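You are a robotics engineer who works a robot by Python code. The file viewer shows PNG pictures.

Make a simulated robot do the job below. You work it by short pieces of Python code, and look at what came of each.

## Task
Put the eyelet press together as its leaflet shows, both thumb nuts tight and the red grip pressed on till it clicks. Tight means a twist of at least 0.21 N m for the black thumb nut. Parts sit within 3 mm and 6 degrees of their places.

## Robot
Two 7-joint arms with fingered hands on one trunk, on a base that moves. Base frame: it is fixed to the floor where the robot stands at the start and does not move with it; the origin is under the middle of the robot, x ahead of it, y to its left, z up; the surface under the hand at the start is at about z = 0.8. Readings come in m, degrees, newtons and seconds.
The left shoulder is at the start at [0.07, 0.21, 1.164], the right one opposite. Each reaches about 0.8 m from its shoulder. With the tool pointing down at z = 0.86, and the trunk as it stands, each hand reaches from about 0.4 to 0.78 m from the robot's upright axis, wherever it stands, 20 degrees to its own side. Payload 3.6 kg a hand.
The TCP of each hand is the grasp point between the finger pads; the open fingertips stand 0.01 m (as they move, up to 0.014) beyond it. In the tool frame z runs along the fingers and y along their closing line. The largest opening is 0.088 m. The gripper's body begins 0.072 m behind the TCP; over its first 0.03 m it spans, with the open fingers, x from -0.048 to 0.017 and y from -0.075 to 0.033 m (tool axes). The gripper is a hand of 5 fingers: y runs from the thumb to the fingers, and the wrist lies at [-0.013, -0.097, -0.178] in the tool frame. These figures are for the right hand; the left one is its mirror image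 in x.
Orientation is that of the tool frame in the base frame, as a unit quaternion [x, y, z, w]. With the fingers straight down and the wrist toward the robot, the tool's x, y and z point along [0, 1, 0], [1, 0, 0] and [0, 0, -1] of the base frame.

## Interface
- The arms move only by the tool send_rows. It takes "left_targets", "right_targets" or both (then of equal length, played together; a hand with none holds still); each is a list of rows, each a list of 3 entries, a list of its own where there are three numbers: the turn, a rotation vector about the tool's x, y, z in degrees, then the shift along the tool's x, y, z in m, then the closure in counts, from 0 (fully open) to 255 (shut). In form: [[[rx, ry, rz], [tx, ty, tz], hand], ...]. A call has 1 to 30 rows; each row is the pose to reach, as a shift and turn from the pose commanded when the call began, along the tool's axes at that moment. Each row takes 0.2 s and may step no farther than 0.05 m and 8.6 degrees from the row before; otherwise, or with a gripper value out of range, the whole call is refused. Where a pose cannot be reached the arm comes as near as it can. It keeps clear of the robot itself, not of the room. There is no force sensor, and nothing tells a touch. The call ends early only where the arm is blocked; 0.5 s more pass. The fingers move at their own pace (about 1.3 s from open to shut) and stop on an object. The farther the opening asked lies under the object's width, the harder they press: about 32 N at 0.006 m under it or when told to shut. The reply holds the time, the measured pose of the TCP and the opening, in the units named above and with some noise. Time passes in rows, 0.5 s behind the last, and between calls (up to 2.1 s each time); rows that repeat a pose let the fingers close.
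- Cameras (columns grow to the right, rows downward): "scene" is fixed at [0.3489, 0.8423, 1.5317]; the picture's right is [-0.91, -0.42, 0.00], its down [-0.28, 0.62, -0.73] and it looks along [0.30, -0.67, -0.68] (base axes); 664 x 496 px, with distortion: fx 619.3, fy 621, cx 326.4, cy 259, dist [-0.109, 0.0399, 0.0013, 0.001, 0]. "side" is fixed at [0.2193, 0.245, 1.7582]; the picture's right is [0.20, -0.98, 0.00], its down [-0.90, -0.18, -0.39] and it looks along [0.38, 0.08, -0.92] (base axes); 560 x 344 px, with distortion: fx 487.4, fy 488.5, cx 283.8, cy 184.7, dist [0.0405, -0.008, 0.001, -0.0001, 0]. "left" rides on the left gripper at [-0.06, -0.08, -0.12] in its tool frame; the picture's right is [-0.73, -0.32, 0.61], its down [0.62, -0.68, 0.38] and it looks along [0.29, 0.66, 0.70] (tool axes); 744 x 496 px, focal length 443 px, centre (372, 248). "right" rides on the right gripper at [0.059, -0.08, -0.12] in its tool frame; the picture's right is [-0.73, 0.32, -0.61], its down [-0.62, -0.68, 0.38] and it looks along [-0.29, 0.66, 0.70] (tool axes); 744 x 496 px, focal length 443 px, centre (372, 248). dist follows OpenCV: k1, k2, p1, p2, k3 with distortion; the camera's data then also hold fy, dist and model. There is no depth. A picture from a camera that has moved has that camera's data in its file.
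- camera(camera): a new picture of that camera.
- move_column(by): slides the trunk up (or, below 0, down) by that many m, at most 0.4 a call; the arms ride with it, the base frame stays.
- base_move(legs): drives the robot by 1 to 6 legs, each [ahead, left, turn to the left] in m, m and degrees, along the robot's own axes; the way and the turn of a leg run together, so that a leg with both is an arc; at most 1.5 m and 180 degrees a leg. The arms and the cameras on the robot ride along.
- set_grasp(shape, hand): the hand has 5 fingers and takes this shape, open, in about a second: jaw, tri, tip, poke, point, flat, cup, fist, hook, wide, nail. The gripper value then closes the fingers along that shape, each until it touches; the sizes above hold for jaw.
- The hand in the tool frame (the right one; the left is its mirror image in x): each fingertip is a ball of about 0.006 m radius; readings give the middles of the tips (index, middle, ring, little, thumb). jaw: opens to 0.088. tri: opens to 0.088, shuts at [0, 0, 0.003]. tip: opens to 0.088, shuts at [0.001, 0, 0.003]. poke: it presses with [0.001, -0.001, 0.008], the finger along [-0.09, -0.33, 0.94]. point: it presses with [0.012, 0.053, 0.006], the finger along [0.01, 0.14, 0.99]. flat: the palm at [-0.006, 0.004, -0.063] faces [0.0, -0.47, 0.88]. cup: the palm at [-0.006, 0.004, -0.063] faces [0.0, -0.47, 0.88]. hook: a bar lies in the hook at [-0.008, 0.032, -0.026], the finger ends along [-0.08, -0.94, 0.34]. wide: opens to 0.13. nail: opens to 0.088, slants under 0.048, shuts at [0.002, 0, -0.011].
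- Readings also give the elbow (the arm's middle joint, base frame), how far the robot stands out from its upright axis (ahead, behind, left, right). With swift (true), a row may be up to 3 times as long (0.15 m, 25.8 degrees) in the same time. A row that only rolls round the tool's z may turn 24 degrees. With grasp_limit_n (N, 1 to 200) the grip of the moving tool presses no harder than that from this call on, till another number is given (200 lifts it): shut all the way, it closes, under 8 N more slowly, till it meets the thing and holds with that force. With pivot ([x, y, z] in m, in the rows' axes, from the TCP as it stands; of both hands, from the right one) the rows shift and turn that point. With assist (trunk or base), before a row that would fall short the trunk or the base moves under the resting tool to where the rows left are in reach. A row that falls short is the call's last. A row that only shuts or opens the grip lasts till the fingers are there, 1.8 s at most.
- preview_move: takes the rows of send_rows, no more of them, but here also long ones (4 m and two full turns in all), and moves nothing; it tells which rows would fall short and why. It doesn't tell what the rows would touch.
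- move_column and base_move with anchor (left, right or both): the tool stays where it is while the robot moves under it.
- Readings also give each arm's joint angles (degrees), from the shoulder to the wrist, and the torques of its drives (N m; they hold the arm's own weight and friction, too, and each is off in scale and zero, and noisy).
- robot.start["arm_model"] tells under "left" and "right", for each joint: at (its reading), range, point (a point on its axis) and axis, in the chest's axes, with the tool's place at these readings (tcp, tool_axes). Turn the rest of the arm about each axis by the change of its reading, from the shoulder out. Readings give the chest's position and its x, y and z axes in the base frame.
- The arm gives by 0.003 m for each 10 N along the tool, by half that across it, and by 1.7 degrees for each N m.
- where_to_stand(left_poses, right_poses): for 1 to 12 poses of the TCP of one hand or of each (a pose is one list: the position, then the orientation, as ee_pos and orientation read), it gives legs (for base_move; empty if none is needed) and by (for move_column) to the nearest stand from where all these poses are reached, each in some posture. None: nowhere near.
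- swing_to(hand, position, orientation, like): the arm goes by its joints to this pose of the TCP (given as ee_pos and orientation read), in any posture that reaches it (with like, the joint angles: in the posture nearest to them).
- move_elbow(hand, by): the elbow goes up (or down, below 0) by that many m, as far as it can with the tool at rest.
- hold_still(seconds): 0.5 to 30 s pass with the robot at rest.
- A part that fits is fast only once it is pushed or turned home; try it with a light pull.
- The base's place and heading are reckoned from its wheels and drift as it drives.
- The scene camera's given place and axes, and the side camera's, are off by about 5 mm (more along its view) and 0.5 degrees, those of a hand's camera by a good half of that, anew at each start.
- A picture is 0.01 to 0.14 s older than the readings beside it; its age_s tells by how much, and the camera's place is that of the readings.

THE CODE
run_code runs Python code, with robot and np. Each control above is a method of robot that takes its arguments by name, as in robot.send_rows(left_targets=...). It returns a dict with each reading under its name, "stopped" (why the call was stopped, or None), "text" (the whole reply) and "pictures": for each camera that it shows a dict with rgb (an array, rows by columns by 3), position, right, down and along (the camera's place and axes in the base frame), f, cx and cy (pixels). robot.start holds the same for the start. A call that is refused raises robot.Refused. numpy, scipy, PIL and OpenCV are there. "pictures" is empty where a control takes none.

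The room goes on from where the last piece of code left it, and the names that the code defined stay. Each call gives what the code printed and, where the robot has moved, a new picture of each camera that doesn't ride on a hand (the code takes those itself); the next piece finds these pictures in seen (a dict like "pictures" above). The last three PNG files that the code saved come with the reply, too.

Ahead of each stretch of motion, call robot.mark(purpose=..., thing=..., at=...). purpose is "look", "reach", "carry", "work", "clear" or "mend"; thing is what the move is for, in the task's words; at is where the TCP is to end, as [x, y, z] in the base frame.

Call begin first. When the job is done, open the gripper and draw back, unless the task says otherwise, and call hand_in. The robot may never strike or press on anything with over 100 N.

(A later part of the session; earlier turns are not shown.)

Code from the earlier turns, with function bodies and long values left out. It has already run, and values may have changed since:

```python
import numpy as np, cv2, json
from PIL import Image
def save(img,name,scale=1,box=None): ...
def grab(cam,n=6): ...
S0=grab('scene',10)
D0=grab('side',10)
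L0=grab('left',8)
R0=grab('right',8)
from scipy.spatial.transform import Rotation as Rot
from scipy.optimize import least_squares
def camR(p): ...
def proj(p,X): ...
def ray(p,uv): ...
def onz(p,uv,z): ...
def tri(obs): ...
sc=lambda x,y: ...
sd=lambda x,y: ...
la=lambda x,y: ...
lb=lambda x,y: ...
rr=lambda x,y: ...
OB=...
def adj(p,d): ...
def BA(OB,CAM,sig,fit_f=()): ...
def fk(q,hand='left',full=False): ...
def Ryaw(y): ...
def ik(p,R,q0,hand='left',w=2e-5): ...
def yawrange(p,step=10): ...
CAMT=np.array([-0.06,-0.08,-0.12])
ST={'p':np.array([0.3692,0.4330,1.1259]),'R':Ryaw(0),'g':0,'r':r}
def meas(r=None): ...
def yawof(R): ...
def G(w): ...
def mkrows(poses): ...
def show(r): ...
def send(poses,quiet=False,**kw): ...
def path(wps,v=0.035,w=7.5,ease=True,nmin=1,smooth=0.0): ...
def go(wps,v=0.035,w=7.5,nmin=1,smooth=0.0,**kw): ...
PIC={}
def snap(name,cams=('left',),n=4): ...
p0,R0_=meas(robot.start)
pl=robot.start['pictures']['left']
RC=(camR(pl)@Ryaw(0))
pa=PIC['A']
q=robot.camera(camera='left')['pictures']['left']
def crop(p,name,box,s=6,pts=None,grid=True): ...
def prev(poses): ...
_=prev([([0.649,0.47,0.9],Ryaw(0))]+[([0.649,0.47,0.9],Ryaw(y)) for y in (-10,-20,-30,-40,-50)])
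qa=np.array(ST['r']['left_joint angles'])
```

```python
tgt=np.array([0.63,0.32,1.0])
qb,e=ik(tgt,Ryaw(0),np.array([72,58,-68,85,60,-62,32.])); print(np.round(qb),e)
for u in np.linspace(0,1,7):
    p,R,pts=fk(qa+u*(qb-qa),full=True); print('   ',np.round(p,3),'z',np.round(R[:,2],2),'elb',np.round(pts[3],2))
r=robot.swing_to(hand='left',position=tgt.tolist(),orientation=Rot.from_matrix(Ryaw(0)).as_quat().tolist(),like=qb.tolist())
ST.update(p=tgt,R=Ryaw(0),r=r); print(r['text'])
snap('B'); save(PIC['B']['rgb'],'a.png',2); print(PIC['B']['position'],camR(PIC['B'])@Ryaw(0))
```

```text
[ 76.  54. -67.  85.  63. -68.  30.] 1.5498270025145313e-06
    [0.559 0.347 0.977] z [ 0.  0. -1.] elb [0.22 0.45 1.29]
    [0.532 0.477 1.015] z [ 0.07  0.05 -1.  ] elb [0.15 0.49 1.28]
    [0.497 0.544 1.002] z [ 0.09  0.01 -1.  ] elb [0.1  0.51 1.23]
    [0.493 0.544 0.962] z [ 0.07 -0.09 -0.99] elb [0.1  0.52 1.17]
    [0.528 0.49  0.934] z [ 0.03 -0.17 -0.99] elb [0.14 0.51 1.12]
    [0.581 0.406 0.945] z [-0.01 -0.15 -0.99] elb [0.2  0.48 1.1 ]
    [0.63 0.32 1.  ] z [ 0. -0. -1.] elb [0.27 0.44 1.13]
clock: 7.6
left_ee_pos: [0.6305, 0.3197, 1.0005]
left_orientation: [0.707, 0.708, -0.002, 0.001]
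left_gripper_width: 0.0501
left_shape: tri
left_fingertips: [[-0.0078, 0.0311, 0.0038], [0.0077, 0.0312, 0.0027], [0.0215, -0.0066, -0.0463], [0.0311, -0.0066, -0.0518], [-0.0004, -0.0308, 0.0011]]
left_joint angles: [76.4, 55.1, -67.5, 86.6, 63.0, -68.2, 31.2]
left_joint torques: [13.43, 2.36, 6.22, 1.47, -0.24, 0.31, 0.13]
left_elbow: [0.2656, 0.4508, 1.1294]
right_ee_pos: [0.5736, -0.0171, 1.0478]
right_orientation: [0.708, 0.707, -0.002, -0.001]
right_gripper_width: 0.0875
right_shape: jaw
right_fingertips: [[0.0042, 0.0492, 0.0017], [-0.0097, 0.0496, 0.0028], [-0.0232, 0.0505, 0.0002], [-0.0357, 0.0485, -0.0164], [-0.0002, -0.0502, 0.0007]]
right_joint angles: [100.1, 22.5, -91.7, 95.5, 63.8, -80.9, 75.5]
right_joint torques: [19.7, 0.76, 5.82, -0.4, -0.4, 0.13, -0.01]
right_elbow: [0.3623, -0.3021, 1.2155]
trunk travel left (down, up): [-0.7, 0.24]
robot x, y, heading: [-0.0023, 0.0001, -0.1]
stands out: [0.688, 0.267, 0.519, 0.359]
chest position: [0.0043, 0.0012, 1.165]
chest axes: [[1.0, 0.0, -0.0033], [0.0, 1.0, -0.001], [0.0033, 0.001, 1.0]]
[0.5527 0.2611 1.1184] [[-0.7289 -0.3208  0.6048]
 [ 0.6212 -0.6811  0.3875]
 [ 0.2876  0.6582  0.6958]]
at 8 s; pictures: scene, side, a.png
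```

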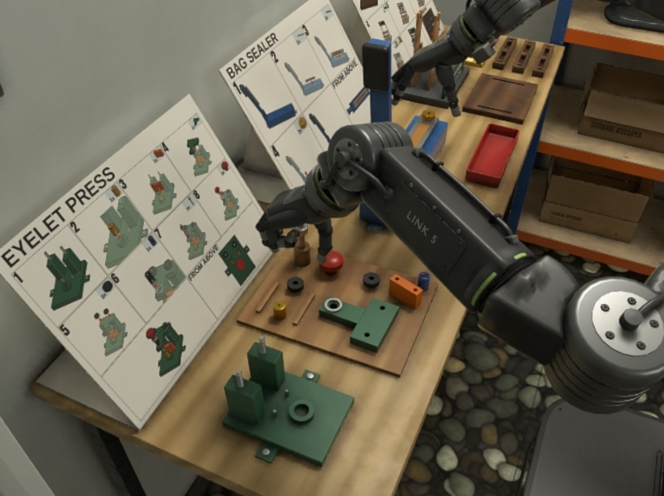

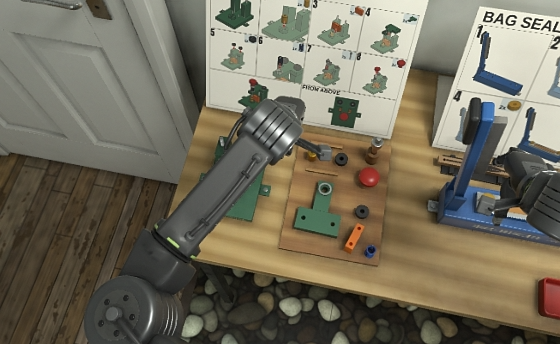

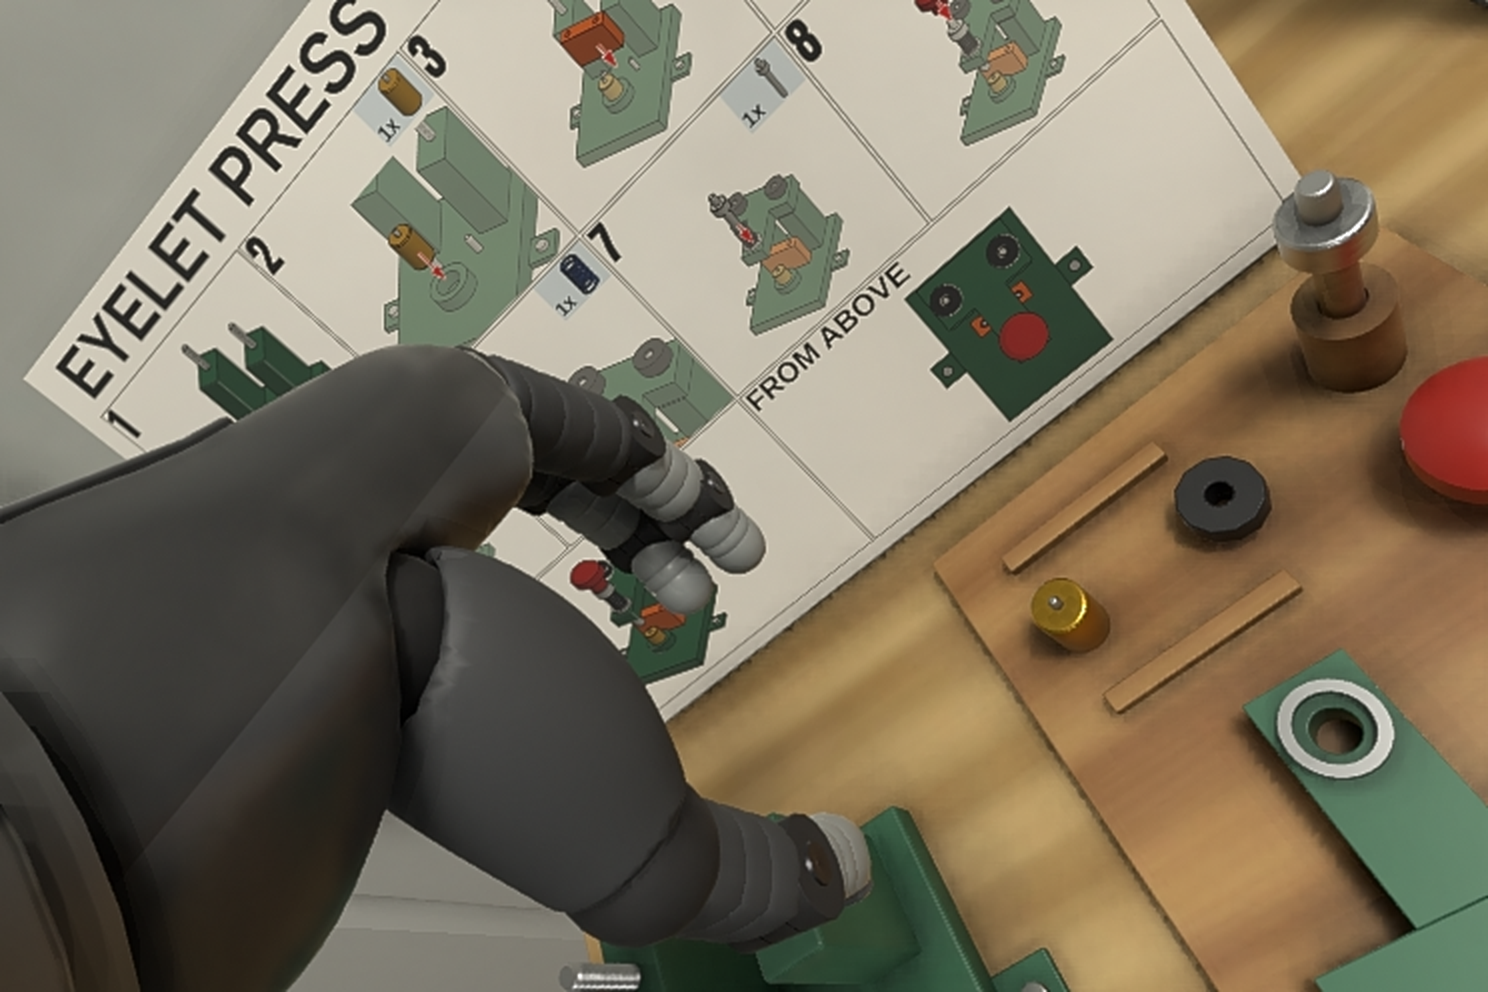

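```python
PIC['L0']=L0; L0['tcp']=meas(robot.start); L0['cam']='left'
for k in ['L0','A','B']:
    p=PIC[k]; t,R=p['tcp']; print(k,R.T@(p['position']-t),(camR(p)@R).ravel())
t=np.array(robot.start['right_ee_pos']);R=Rot.from_quat(robot.start['right_orientation']).as_matrix();p=R0
print(R.T@(p['position']-t),(camR(p)@R).ravel())
_=prev([([0.691,0.29,0.87],Ryaw(0)),([0.691,0.29,0.82],Ryaw(0)),([0.691,0.29,0.87],Ryaw(0)),([0.579,0.439,0.87],Ryaw(0)),([0.579,0.439,0.82],Ryaw(0))])
_=prev([([0.585,0.25,0.87],Ryaw(-45)),([0.585,0.25,0.87],Ryaw(-90)),([0.585,0.25,0.812],Ryaw(-90)),([0.585,0.25,0.9],Ryaw(-90)),([0.6,0.35,0.93],Ryaw(0)),([0.61,0.44,0.93],Ryaw(90)),([0.61,0.44,0.88],Ryaw(90))])
_=prev([([0.649,0.47,0.9],Ryaw(0))]+[([0.649,0.47,0.9],Ryaw(y)) for y in (30,60,70,80,90,100,110)])
_=prev([([0.649,0.47,0.9],Ryaw(0))]+[([0.649,0.47,0.9],Ryaw(y)) for y in (-10,-20,-30,-40,-50)])
crop(PIC['B'],'a.png',(450,70,744,400),4)
crop(PIC['B'],'b.png',(160,0,560,220),3.6)
```

```text
L0 [-0.0614 -0.0791 -0.119 ] [-0.7244 -0.3229  0.6092  0.6245 -0.6816  0.3814  0.2921  0.6567  0.6953]
A [-0.06   -0.0786 -0.1176] [-0.7257 -0.3219  0.6081  0.6234 -0.6817  0.3831  0.2912  0.6571  0.6953]
B [-0.059  -0.078  -0.1175] [-0.7259 -0.321   0.6083  0.6239 -0.6797  0.3858  0.2897  0.6595  0.6936]
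[ 0.06   -0.0806 -0.1205] [-0.7269  0.3242 -0.6054 -0.6236 -0.6808  0.3842 -0.2876  0.6569  0.697 ]
every row is in reach
left fingertips at the last pose, as now bent (base frame): [[0.61, 0.432, 0.816], [0.61, 0.447, 0.817], [0.573, 0.46, 0.866], [0.572, 0.47, 0.872], [0.548, 0.439, 0.818]]
every row is in reach
left fingertips at the last pose, as now bent (base frame): [[0.617, 0.471, 0.876], [0.602, 0.471, 0.877], [0.589, 0.434, 0.926], [0.579, 0.433, 0.932], [0.61, 0.409, 0.878]]
left hand would fall short: row 7, 8 (row 7: joint 6 at its end (1 is at the shoulder); short by 0.002 m and 5.0 degrees; no clear posture reaches the last pose from here; it does with the base 0.1 m ahead and 0.0 to the left; it does with the tool turned by [10.0, -28.0, 0.0] degrees about the base axes; with assist the robot looks for a place from which the rows are in reach)
left fingertips at the last pose, as now bent (base frame): [[0.645, 0.502, 0.896], [0.631, 0.496, 0.897], [0.631, 0.457, 0.946], [0.622, 0.453, 0.952], [0.66, 0.441, 0.898]]
left hand would fall short: row 5, 6 (row 5: the arm is stretched; short by 0.001 m and 8.0 degrees; no clear posture reaches the last pose from here; it does with the base 0.1 m ahead and 0.0 to the left; it does with the tool turned by [19.0, -23.0, 0.0] degrees about the base axes; with assist the robot looks for a place from which the rows are in reach)
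left fingertips at the last pose, as now bent (base frame): [[0.664, 0.442, 0.896], [0.675, 0.451, 0.897], [0.661, 0.488, 0.946], [0.668, 0.495, 0.952], [0.629, 0.494, 0.898]]
at 8 s; pictures: scene, side, a.png, b.png
```

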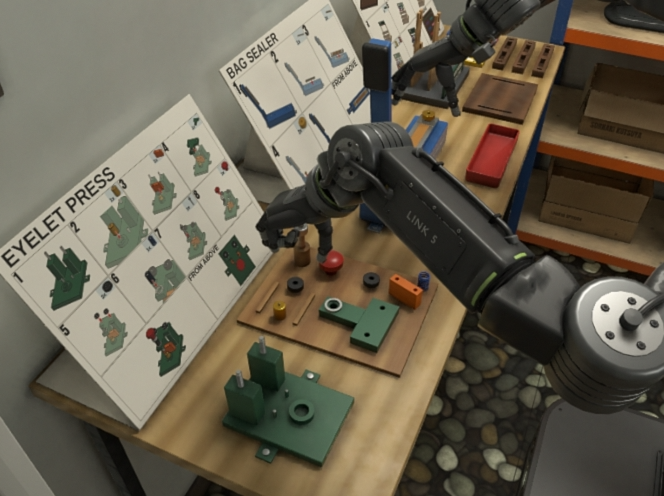

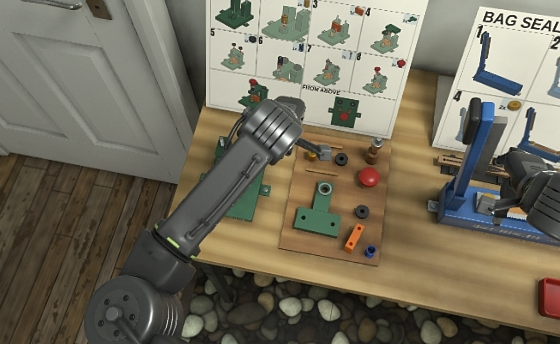

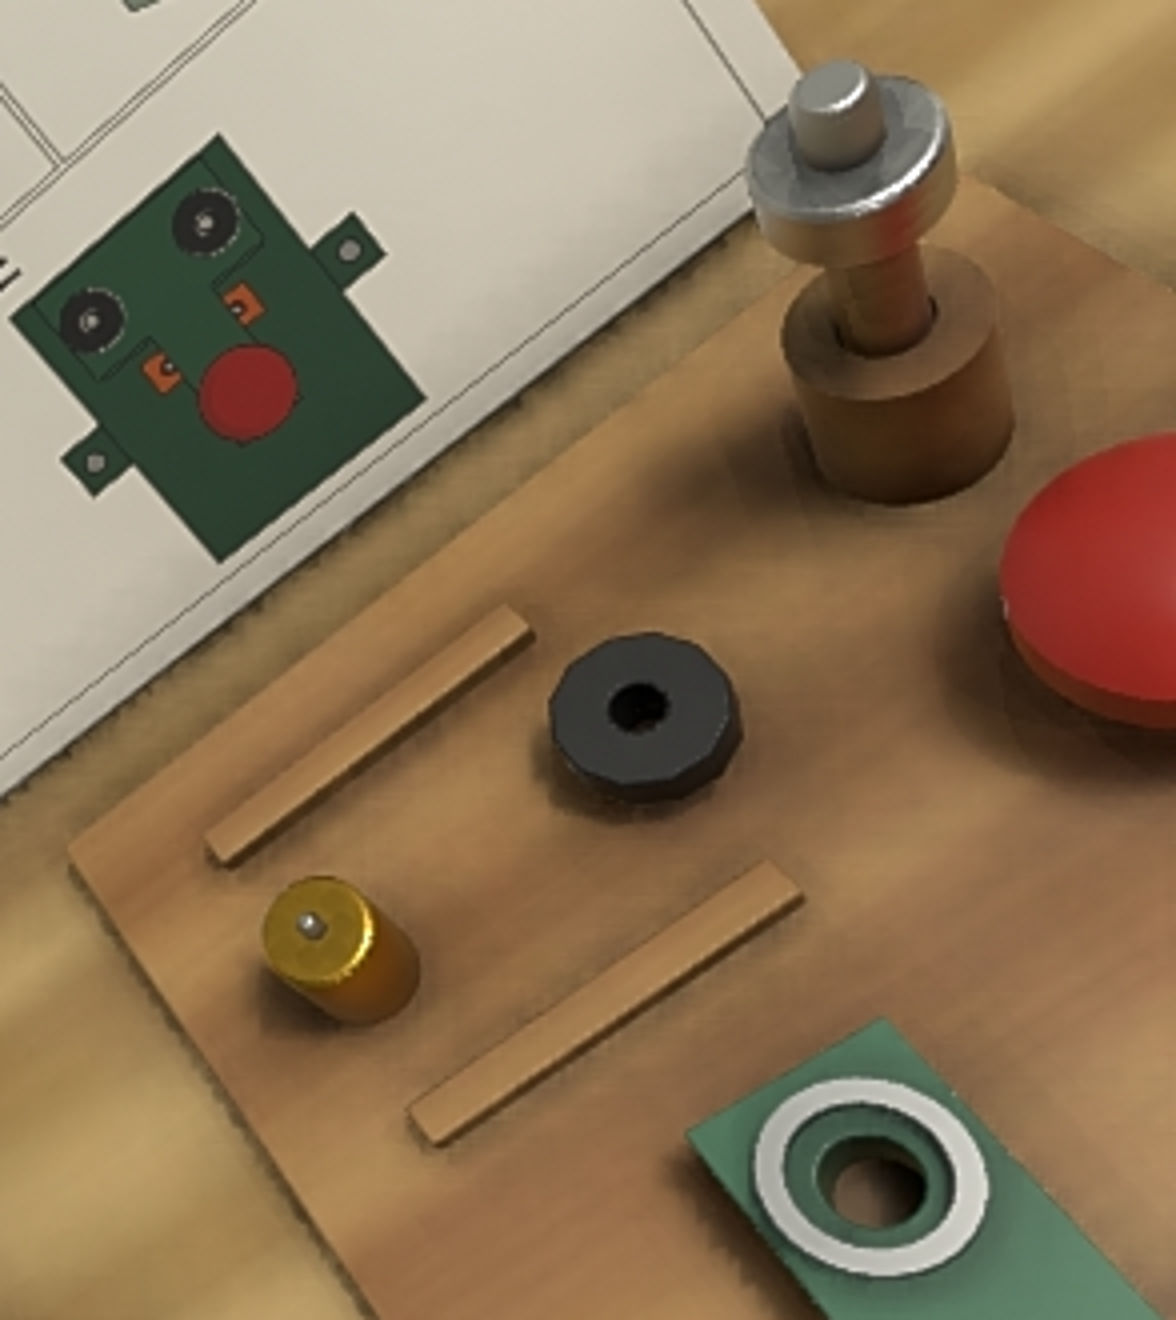

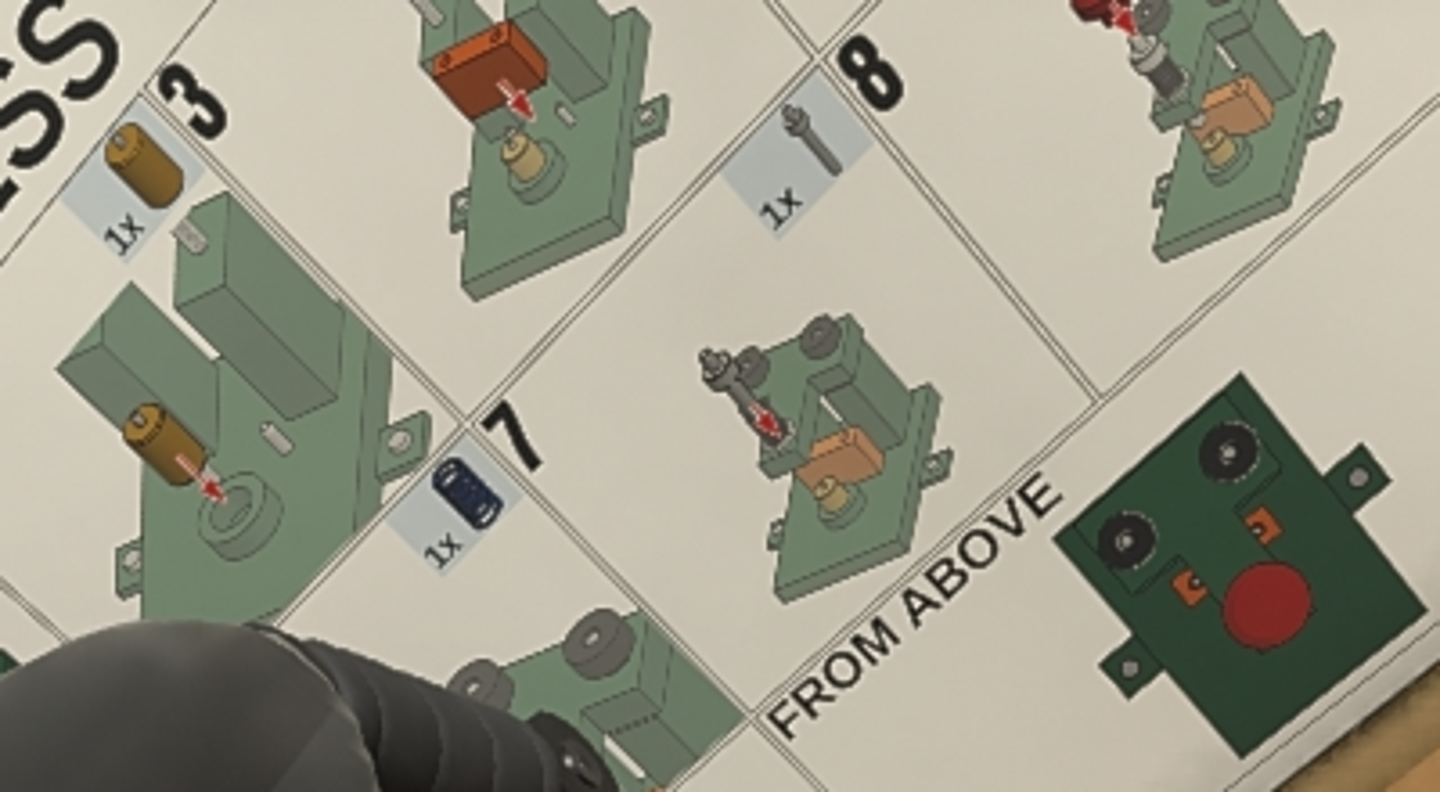

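```python
PIC['S0']=S0;PIC['D0']=D0;PIC['R0']=R0
S0['cam']='scene';D0['cam']='side';R0['cam']='right'
def add(pic,box,s,d):
    for k,(x,y) in d.items():
        OB.setdefault(k,[]); OB[k]=[o for o in OB[k] if o[0]!=pic]+[(pic,np.array([box[0]+x/s,box[1]+y/s]))]
add('A',(430,0),4.5,dict(die=(271,867),nutA=(620,633),hring=(831,1037.5),trFL=(46,878),trFR=(947,81),hs1=(852,892),hs2=(655,1032),lfT=(191,73),lfR=(420,375),lfB=(206,567),lfsR=(335,207),lfsL=(71,452),lfn1=(180,176),lfn2=(61,289),k1=(497,567),k2=(757,777),k3=(383,1073)))
add('A',(300,250),3.3,dict(studRt=(85,190),studRb=(178,232),pinR=(344,468),scrR=(597,411),bBR=(391,168),hL=(1163,357),hc4=(999,293),hc1=(1191,538),tab1=(612,341),pR1=(192,130),pR2=(260,291),pR3=(177,358)))
add('B',(450,70),4,dict(die=(309,922),nutA=(639,707),hring=(872.5,1177),trFL=(68,853),hs1=(884,1017),hs2=(686,1134),lfT=(219,133),lfR=(427,397),lfB=(220,563),lfL=(11,318),lfsR=(349,251),lfsL=(95,462),lfn1=(205,222),lfn2=(91,320),plT=(833,84),k1=(508,604),k2=(768,859),k3=(407,1109)))
add('B',(0,0),2,dict(studRt=(570,977),bBR=(893,807),tab1=(1044,948),hc4=(1317,984)))
add('L0',(480,0),5,dict(hs1=(581,531),hs2=(459,632),lfT=(138,22),lfR=(295,238),lfB=(139,381),lfsR=(236,117),lfsL=(44,295),lfn1=(127,94),lfn2=(41,176)))
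add('L0',(360,140),5,dict(tab1=(791,324),pR1=(415,127),pR2=(497,232),pR3=(422,297)))
add('D0',(200,0),6,dict(lfT=(955,602),lfR=(922,768),lfB=(786,746),lfL=(816,580),lfn1=(917,625),lfn2=(839,611)))
add('S0',(210,200),5,dict(lfT=(123,175),lfR=(229,332),lfB=(154,429),lfL=(43,268),lfn1=(121,220),lfn2=(77,274)))
M0=camR(dict(right=[-0.7262,-0.3235,0.6066],down=[0.6236,-0.6812,0.3836],along=[0.2895,0.6567,0.6964]))
T0=np.array([-0.0597,-0.080,-0.120])
def handcam(t,R,he):
    M=M0@Rot.from_rotvec(he[3:6]).as_matrix(); A=M@R.T
    return dict(position=t+R@(T0+he[:3]),right=A[0],down=A[1],along=A[2],f=442.8,cx=372.,cy=248.)
def tcp_from_cam(p):
    R=camR(p).T@M0; return p['position']-R@T0,R
from scipy.sparse import lil_matrix
TIPOBS=[]   # (tool-frame point, uv)
SOL={}
def BA2(verbose=True,show_pts=None):
    pn=[k for k in OB if len(OB[k])>=2]; cn=sorted({c for k in pn for c,_ in OB[k]})
    def cams(v):
        he=v[:6]; C={}
        for i,c in enumerate(cn):
            d=v[6+6*i:12+6*i]; p=PIC[c]
            if p['cam']=='left':
                t,R=p['tcp']; t=t+d[:3]; R=Rot.from_rotvec(d[3:]).as_matrix()@R
                C[c]=handcam(t,R,he); C[c]['tcp']=(t,R)
            else: C[c]=adj(p,d)
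        return C
    n0=6+6*len(cn); v0=np.zeros(n0); v0[:6]=SOL.get('he',np.zeros(6))
    for i,c in enumerate(cn): v0[6+6*i:12+6*i]=SOL.get('d',{}).get(c,np.zeros(6))
    C=cams(v0); X0=np.array([tri([(C[c],uv) for c,uv in OB[k]])[0] for k in pn])
    idx={c:[(j,uv) for j,k in enumerate(pn) for cc,uv in OB[k] if cc==c] for c in cn}
    def res(v):
        C=cams(v); X=v[n0:].reshape(-1,3); r=[v[:3]/0.003,v[3:6]/np.radians(0.3)]
        for i,c in enumerate(cn):
            d=v[6+6*i:12+6*i]; kind=PIC[c]['cam']
            s=PIC[c].get('sig') or {'left':(0.0006,0.12),'right':(0.003,0.3)}.get(kind,(0.005,0.5))
            r+=[d[:3]/s[0],d[3:]/np.radians(s[1])]
            r.append(((proj(C[c],X[[j for j,_ in idx[c]]])-np.array([uv for _,uv in idx[c]]))/0.35).ravel())
        hc=handcam(np.zeros(3),np.eye(3),v[:6])
        for P,uv in TIPOBS: r.append((proj(hc,P)[0]-uv)/1.5)
        return np.concatenate(r)
    s=least_squares(res,np.r_[v0,X0.ravel()],loss='soft_l1',x_scale=0.001,max_nfev=25)
    C=cams(s.x); X=dict(zip(pn,s.x[n0:].reshape(-1,3)))
    SOL.update(he=s.x[:6],d={c:s.x[6+6*i:12+6*i] for i,c in enumerate(cn)},C=C,X=X)
    print('he',s.x[:3]*1000,np.degrees(s.x[3:6]))
    if verbose:
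        for c in cn: print(c,np.round(SOL['d'][c][:3]*1000,2),np.round(np.degrees(SOL['d'][c][3:]),2))
    for k in pn:
        e={c:np.round(proj(C[c],X[k])[0]-uv,1).tolist() for c,uv in OB[k]}
        bad={c:x for c,x in e.items() if np.abs(x).max()>0.75}
        if show_pts is None or k in show_pts or bad: print(k,X[k],bad)
BA2()
for k in ['L0','A','B']:
    t,R=tcp_from_cam(PIC[k]); t2,R2=PIC[k]['tcp']; print(k,(t-t2)*1000,np.degrees(Rot.from_matrix(R@R2.T).as_rotvec()))
hc=handcam(np.zeros(3),np.eye(3),SOL['he'])
crop(PIC['A'],'a.png',(290,220,460,480),5,pts=proj(hc,np.array(ST['r']['left_fingertips'])[[0,1,4]]))
```

```text
he [-2.0176 -0.7275 -0.6142] [ 0.0109  0.2613 -0.2018]
A [ 0.02 -0.13 -0.54] [-0.09 -0.   -0.03]
B [-0.05  0.06 -0.08] [ 0.03 -0.05  0.05]
D0 [ 2.2   3.99 -2.1 ] [0.17 0.13 0.4 ]
L0 [ 0.03 -0.01  0.81] [-0.01  0.04 -0.07]
R0 [-1.07  0.09 -0.07] [-0.05  0.02 -0.  ]
S0 [-4.62 -1.71  3.12] [ 0.41 -0.47  0.17]
studLt [0.6446 0.4672 0.9074] {}
studRt [0.6426 0.4075 0.909 ] {'S0': [1.4, 0.1], 'D0': [-0.4, 0.8], 'A': [-3.1, 1.6], 'B': [66.6, -43.1]}
studLb [0.645  0.4674 0.8763] {}
studRb [0.6449 0.4076 0.8771] {}
pinL [0.6066 0.4549 0.8272] {}
pinR [0.6074 0.419  0.8263] {}
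ring [0.5752 0.437  0.8239] {}
scrL [0.5944 0.5035 0.8066] {}
scrR [0.5952 0.3702 0.8064] {}
bFL [0.5209 0.4889 0.8144] {}
bFR [0.5223 0.3825 0.8123] {}
bBR [0.6699 0.3833 0.8118] {}
hL [0.5447 0.28   0.8241] {}
hR [0.5433 0.22   0.8234] {}
hring [0.6138 0.2479 0.8268] {}
hc1 [0.5221 0.2941 0.8225] {}
hc2 [0.5204 0.2071 0.8232] {}
hc3 [0.5643 0.2061 0.8236] {}
hc4 [0.5663 0.2931 0.8235] {}
nutA [0.6914 0.2258 0.8232] {}
nutB [0.5834 0.1655 0.8227] {}
oF [0.5394 0.1683 0.841 ] {}
oN [0.505  0.18   0.8415] {}
die [0.6878 0.2884 0.8366] {'S0': [-0.5, -0.8], 'A': [0.8, 0.3]}
trNL [0.4783 0.3162 0.8071] {}
trFL [0.7454 0.3226 0.8064] {}
trFR [0.7508 0.1241 0.8072] {}
plT [0.7108 0.1625 0.8992] {}
spr [0.5039 0.1386 0.8374] {}
red [0.6567 0.1624 0.8338] {}
hs1 [0.632  0.2318 0.8215] {}
hs2 [0.6329 0.2632 0.8208] {}
lfT [0.8073 0.2125 0.874 ] {}
lfR [0.7736 0.2122 0.815 ] {}
lfB [0.7732 0.2623 0.8147] {}
lfsR [0.7899 0.2071 0.8445] {}
lfsL [0.7908 0.2679 0.8435] {}
lfn1 [0.8022 0.2239 0.8638] {}
lfn2 [0.8024 0.2512 0.8635] {}
k1 [0.7275 0.2281 0.8126] {}
k2 [0.6641 0.2263 0.8096] {'A': [-0.8, 0.2]}
k3 [0.663  0.2963 0.8087] {}
tab1 [0.6079 0.3609 0.8013] {}
pR1 [0.6634 0.396  0.8771] {}
pR2 [0.6223 0.3959 0.8767] {}
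pR3 [0.6209 0.4172 0.8781] {}
lfL [0.807  0.2621 0.8736] {}
L0 [ 0.8784 -1.2829 -0.7561] [ 0.1954 -0.0065  0.0339]
A [ 1.4003 -0.0569 -2.2275] [ 0.088  -0.0542  0.0707]
B [ 2.4271  0.7673 -2.1135] [ 0.0317 -0.2284 -0.0018]
at 8 s; pictures: a.png
```

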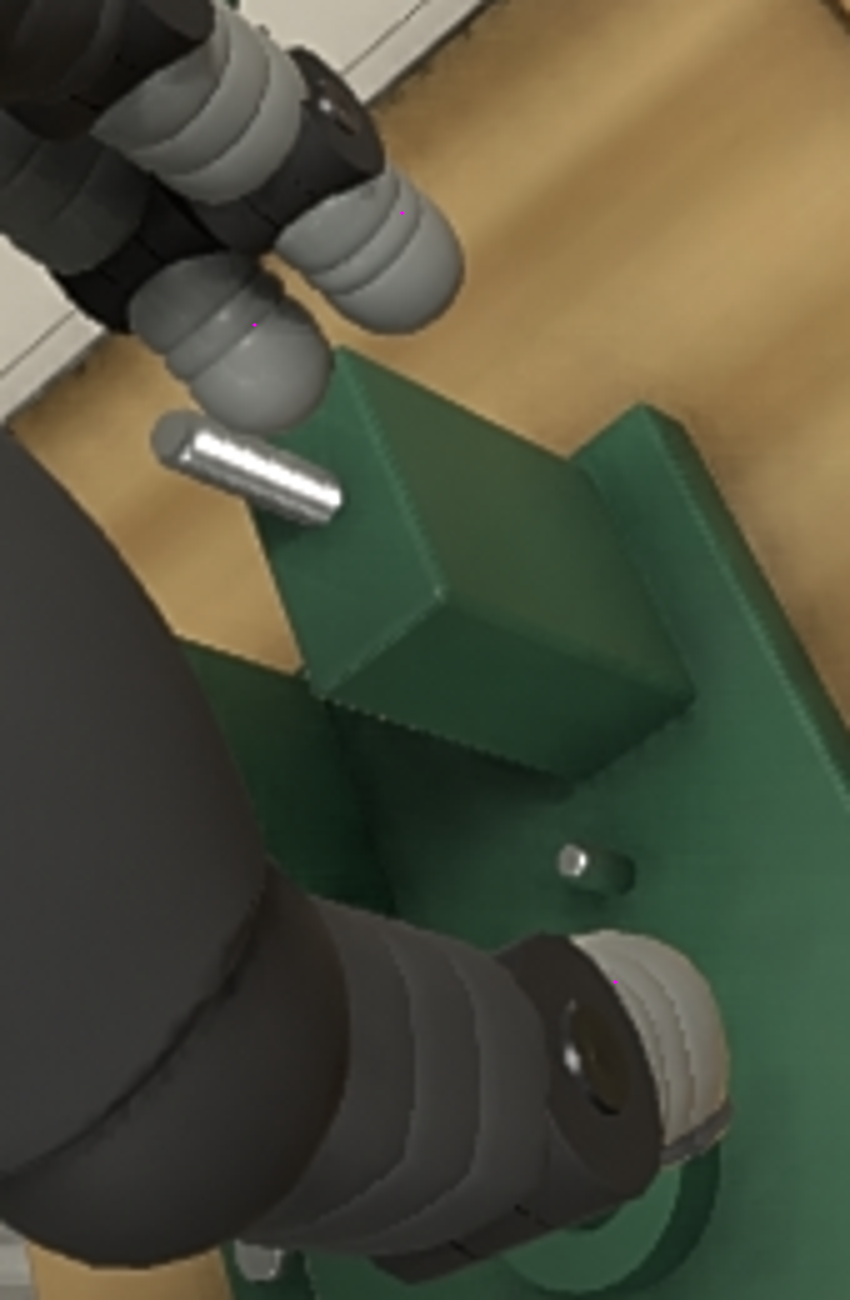

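```python
OB['studRt']=[o for o in OB['studRt'] if o[0]!='B']; add('B',(0,0),2,dict(studLt=(570,977)))
TIPOBS[:]=[(np.array([-0.0078,0.0311,0.0038]),np.array([369.6,273.6])),(np.array([0.0077,0.0314,0.003]),np.array([342.4,293.]))]
BA2()
def circ(c,r,n=48,R=np.eye(3)):
    a=np.linspace(0,2*np.pi,n,endpoint=False); return np.array(c)+np.stack([r*np.cos(a),r*np.sin(a),0*a],1)@R.T
def cam(name):
    if name in SOL['C']: return SOL['C'][name]
    p=PIC[name]
    if p['cam']=='left': 
        c=handcam(*p['tcp'],SOL['he']); c['tcp']=p['tcp']; return c
    return SOL['C'][{'scene':'S0','side':'D0','right':'R0'}[p['cam']]]
def view(name,fn,box,s,pts=None,c=None,gain=1.0):
    p=dict(PIC[name]); 
    if gain!=1: p['rgb']=255*(p['rgb']/255)**(1/gain)
    crop(p,fn,box,s,pts=None if pts is None else proj(c or cam(name),np.vstack(pts)))
X=SOL['X']
d=X['die']; n=X['nutA']; h=X['hring']; pl=X['plT']
M=[circ([d[0],d[1],d[2]-0.005],0.009),circ([d[0],d[1],d[2]-0.031],0.009),circ(n,0.0135),circ(n-[0,0,0.009],0.0135),circ(n,0.0042,16),circ(h,0.015),circ(h,0.0112),circ(h-[0,0,0.003],0.007),circ(pl,0.005),circ(pl-[0,0,0.012],0.012),circ(pl-[0,0,0.022],0.012)]
view('B','a.png',(490,70,744,400),4,M)
view('A','b.png',(460,0,744,260),4.5,M)
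```

```text
he [-4.3211  1.4199 -1.8512] [ 0.1068  0.2017 -0.2384]
A [ 0.11 -0.17 -0.8 ] [-0.03 -0.03 -0.01]
B [-0.21  0.21  0.36] [ 0.04 -0.    0.04]
D0 [ 3.82  0.29 -2.51] [0.29 0.03 0.35]
L0 [0.01 0.01 0.15] [-0.02  0.03 -0.05]
R0 [ 1.14 -1.3   1.14] [-0.04 -0.01 -0.11]
S0 [-0.56 -0.2   1.59] [ 0.17 -0.51  0.  ]
studLt [0.6483 0.465  0.9072] {}
studRt [0.648  0.4052 0.9072] {}
studLb [0.6483 0.4654 0.8769] {}
studRb [0.648  0.4057 0.8781] {}
pinL [0.6098 0.453  0.8278] {}
pinR [0.6104 0.4171 0.8274] {}
ring [0.5785 0.4351 0.8244] {}
scrL [0.5978 0.5016 0.8073] {}
scrR [0.5982 0.3683 0.8075] {}
bFL [0.5243 0.4871 0.8147] {}
bFR [0.5255 0.3805 0.8127] {}
bBR [0.6723 0.3812 0.8138] {}
hL [0.5475 0.278  0.8251] {}
hR [0.546  0.2181 0.8246] {}
hring [0.6162 0.246  0.8285] {}
hc1 [0.5249 0.2922 0.8233] {}
hc2 [0.5231 0.2053 0.8245] {}
hc3 [0.5669 0.2042 0.825 ] {}
hc4 [0.5688 0.2913 0.8253] {}
nutA [0.6938 0.2239 0.8249] {}
nutB [0.5858 0.1638 0.8244] {}
oF [0.5419 0.1665 0.8425] {}
oN [0.5076 0.1782 0.8429] {}
die [0.6902 0.2864 0.8384] {'S0': [-0.4, -0.9]}
trNL [0.4813 0.3142 0.8076] {}
trFL [0.7479 0.3206 0.8083] {}
trFR [0.7533 0.1223 0.8087] {}
plT [0.713  0.1605 0.901 ] {}
spr [0.5064 0.1369 0.839 ] {}
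red [0.6589 0.1606 0.8356] {}
hs1 [0.6343 0.2299 0.8234] {}
hs2 [0.6352 0.2613 0.8227] {}
lfT [0.8097 0.2104 0.8757] {}
lfR [0.7758 0.2103 0.8169] {}
lfB [0.7755 0.2603 0.8167] {}
lfsR [0.7925 0.205  0.846 ] {}
lfsL [0.7933 0.2659 0.8453] {}
lfn1 [0.8046 0.2218 0.8655] {}
lfn2 [0.8049 0.2491 0.8653] {}
k1 [0.7298 0.2261 0.8144] {}
k2 [0.6664 0.2245 0.8115] {'A': [-0.8, 0.1]}
k3 [0.6652 0.2943 0.8111] {}
tab1 [0.6103 0.3589 0.8035] {}
pR1 [0.6663 0.3939 0.8784] {}
pR2 [0.6252 0.3939 0.8779] {}
pR3 [0.6238 0.4153 0.8793] {}
lfL [0.8094 0.2601 0.8754] {}
at 8 s; pictures: a.png, b.png
```

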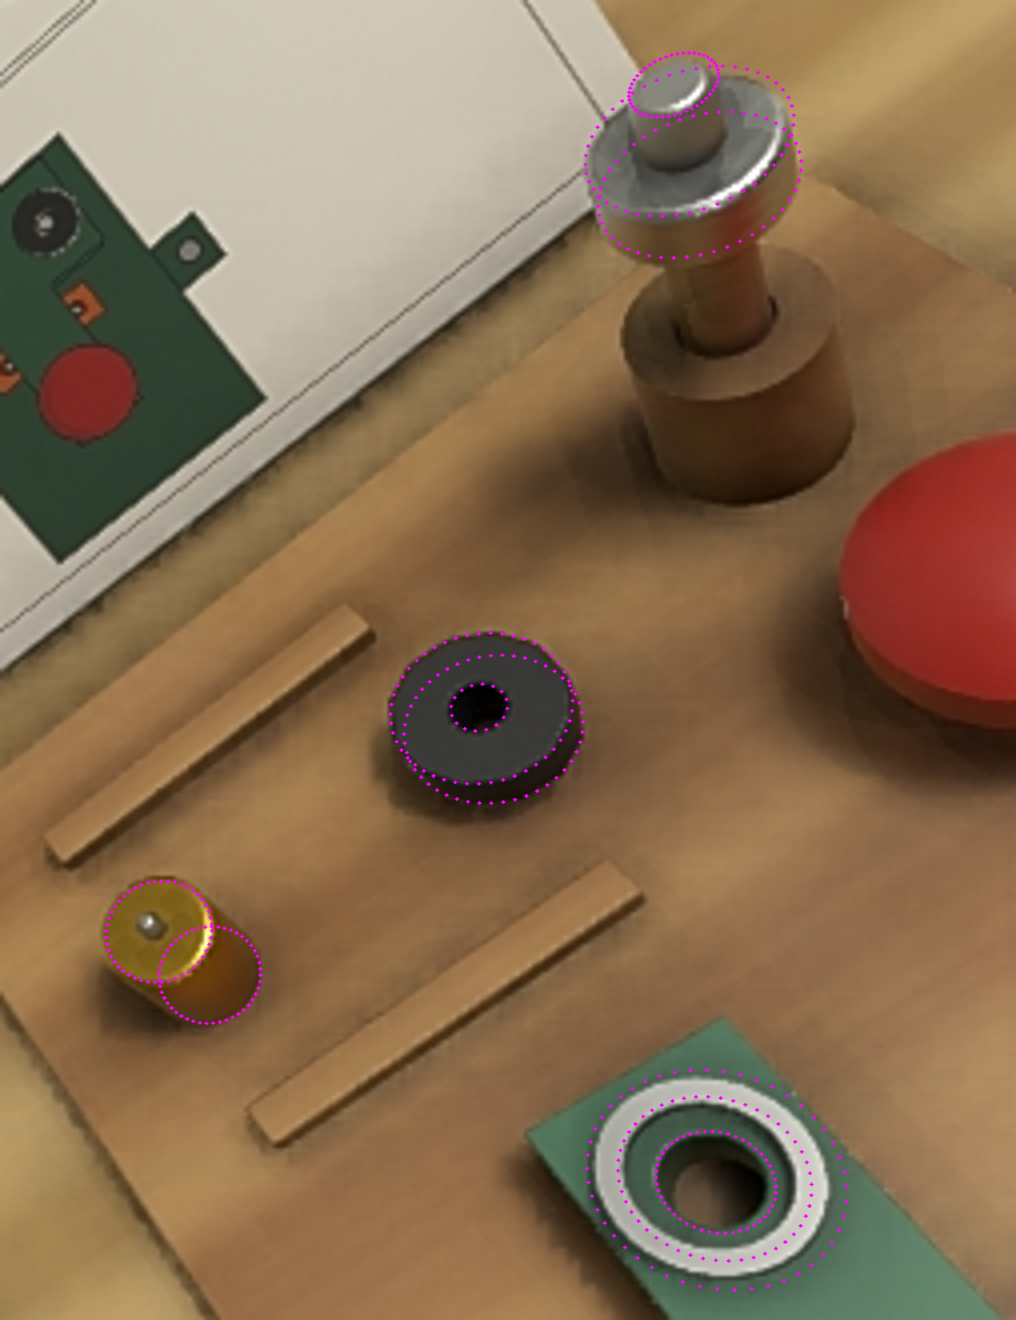

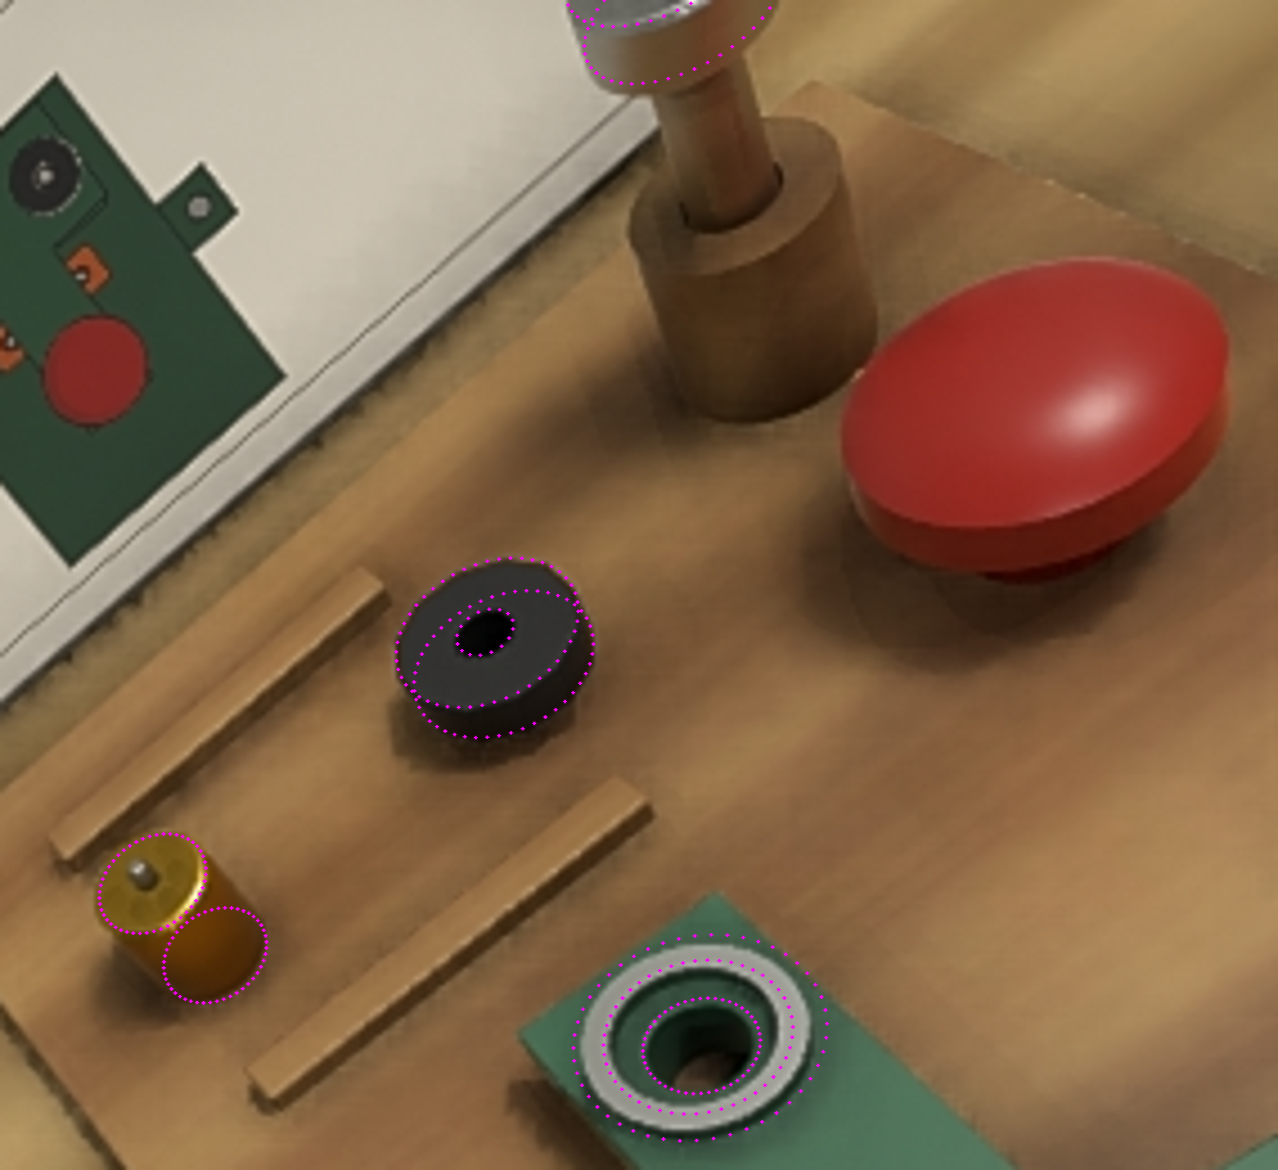

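```python
robot.mark(purpose='reach',thing='brass die',at=[0.690,0.2865,0.829])
go([([0.685,0.289,0.89],Ryaw(0),G(0.04)),([0.690,0.2865,0.850],Ryaw(0),G(0.038),0.02)],smooth=0.8)
snap('C',('left','scene'))
view('C','a.png',(0,0,744,496),2,M)
```

```text
t 9.6 stop None pos [0.6883 0.2875 0.8506] err mm [-1.7  1.   0.6] rot err [-0.24  0.08  0.08] yaw 0.1 w 0.0393
  tips [[-0.0075, 0.0253, 0.003], [0.008, 0.0246, 0.0029], [0.001, -0.0252, 0.0021]] q [66.3, 38.3, -71.9, 61.6, 55.8, -49.7, 28.4] tq [14.56, 1.89, 5.04, 1.62, -0.24, 0.48, 0.14]
at 10 s; pictures: scene, side, a.png
```

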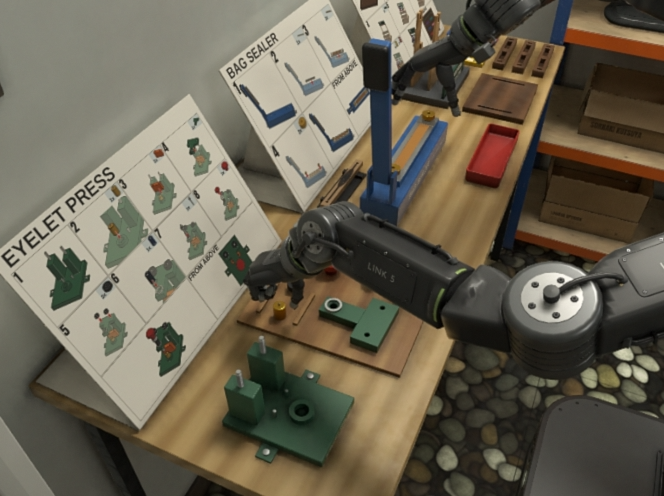

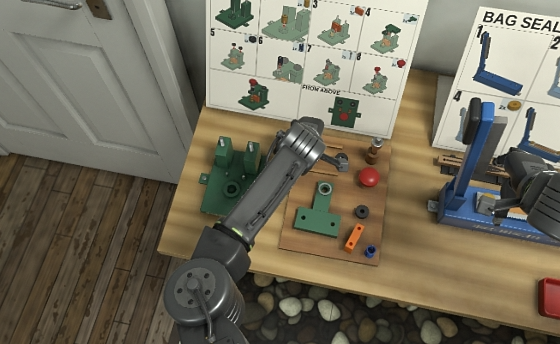

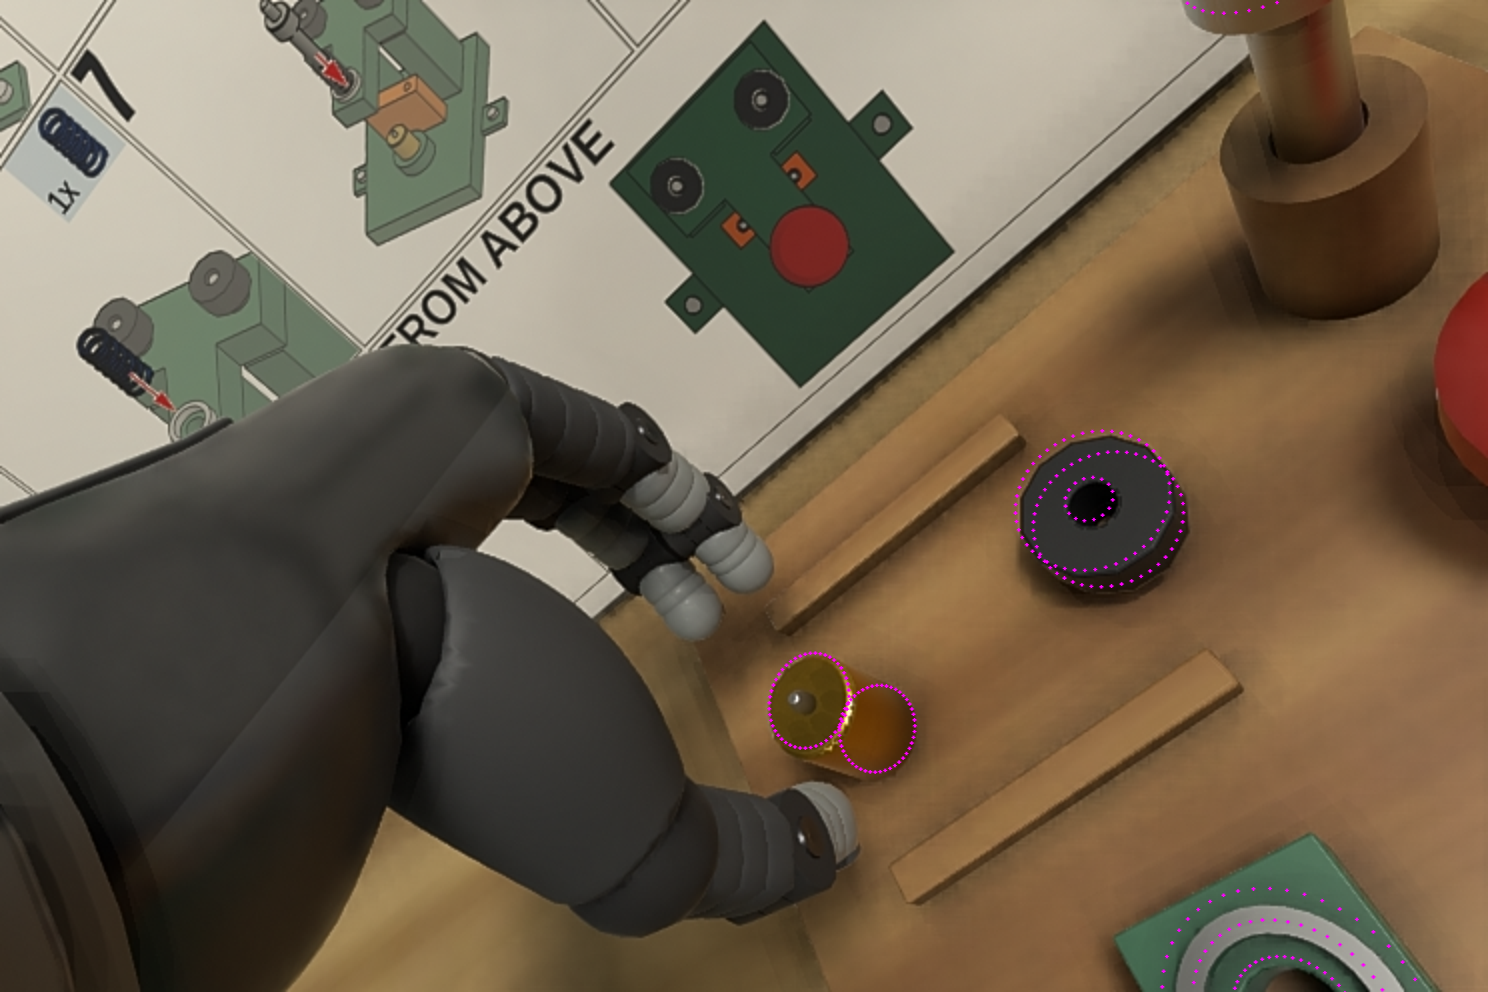

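```python
add('C',(0,0),2,dict(die=(796,698),nutA=(1094,503),hs1=(1312,833),hs2=(1114,937),lfT=(765,20),lfR=(954,251),lfB=(801,387),lfL=(610,183),lfsR=(882,124),lfsL=(693,305),lfn1=(761,100),lfn2=(676,186),k1=(1003,414),k2=(1210,649),k3=(890,868),trFR=(1365,28)))
BA2(show_pts=['die','ring','trFL'])
t,R=tcp_from_cam(PIC['C']); print(t, PIC['C']['tcp'][0],SOL['C']['C']['tcp'][0])
def tipsw(t,R,r=None): return t+np.array((r or ST['r'])['left_fingertips'])[[0,1,4]]@R.T
def balls(P,c,r=0.0055,n=20): return [circ(p,r,n,camR(c).T) for p in P]
snap('C',('scene',),10)
tw=tipsw(*SOL['C']['C']['tcp'])
view('Cs','a.png',(230,260,330,340),12,balls(tw,cam('S0')),gain=1.6)
view('C','b.png',(300,230,480,480),5,balls(tw,cam('C'),n=30))
```

```text
he [-4.0961  1.8075 -1.6902] [ 0.0283  0.1959 -0.2741]
A [-0.04 -0.2  -1.22] [ 0.01 -0.   -0.  ]
B [-0.48  0.35  0.14] [0.02 0.03 0.02]
C [ 0.32 -0.05  0.17] [-0.07 -0.11 -0.01]
D0 [ 4.23  1.02 -2.12] [0.27 0.09 0.32]
L0 [ 0.07 -0.    0.21] [ 0.01  0.06 -0.04]
R0 [ 0.66 -1.77  0.62] [-0.1  -0.02 -0.11]
S0 [-0.08 -0.96  3.03] [ 0.3  -0.41  0.04]
ring [0.5784 0.4354 0.8237] {}
die [0.6901 0.2867 0.8375] {'S0': [-0.3, -1.0]}
trFL [0.7479 0.3209 0.8069] {}
[0.6899 0.2879 0.8492] [0.6883 0.2875 0.8506] [0.6886 0.2874 0.8508]
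at 10 s; pictures: a.png, b.png
```

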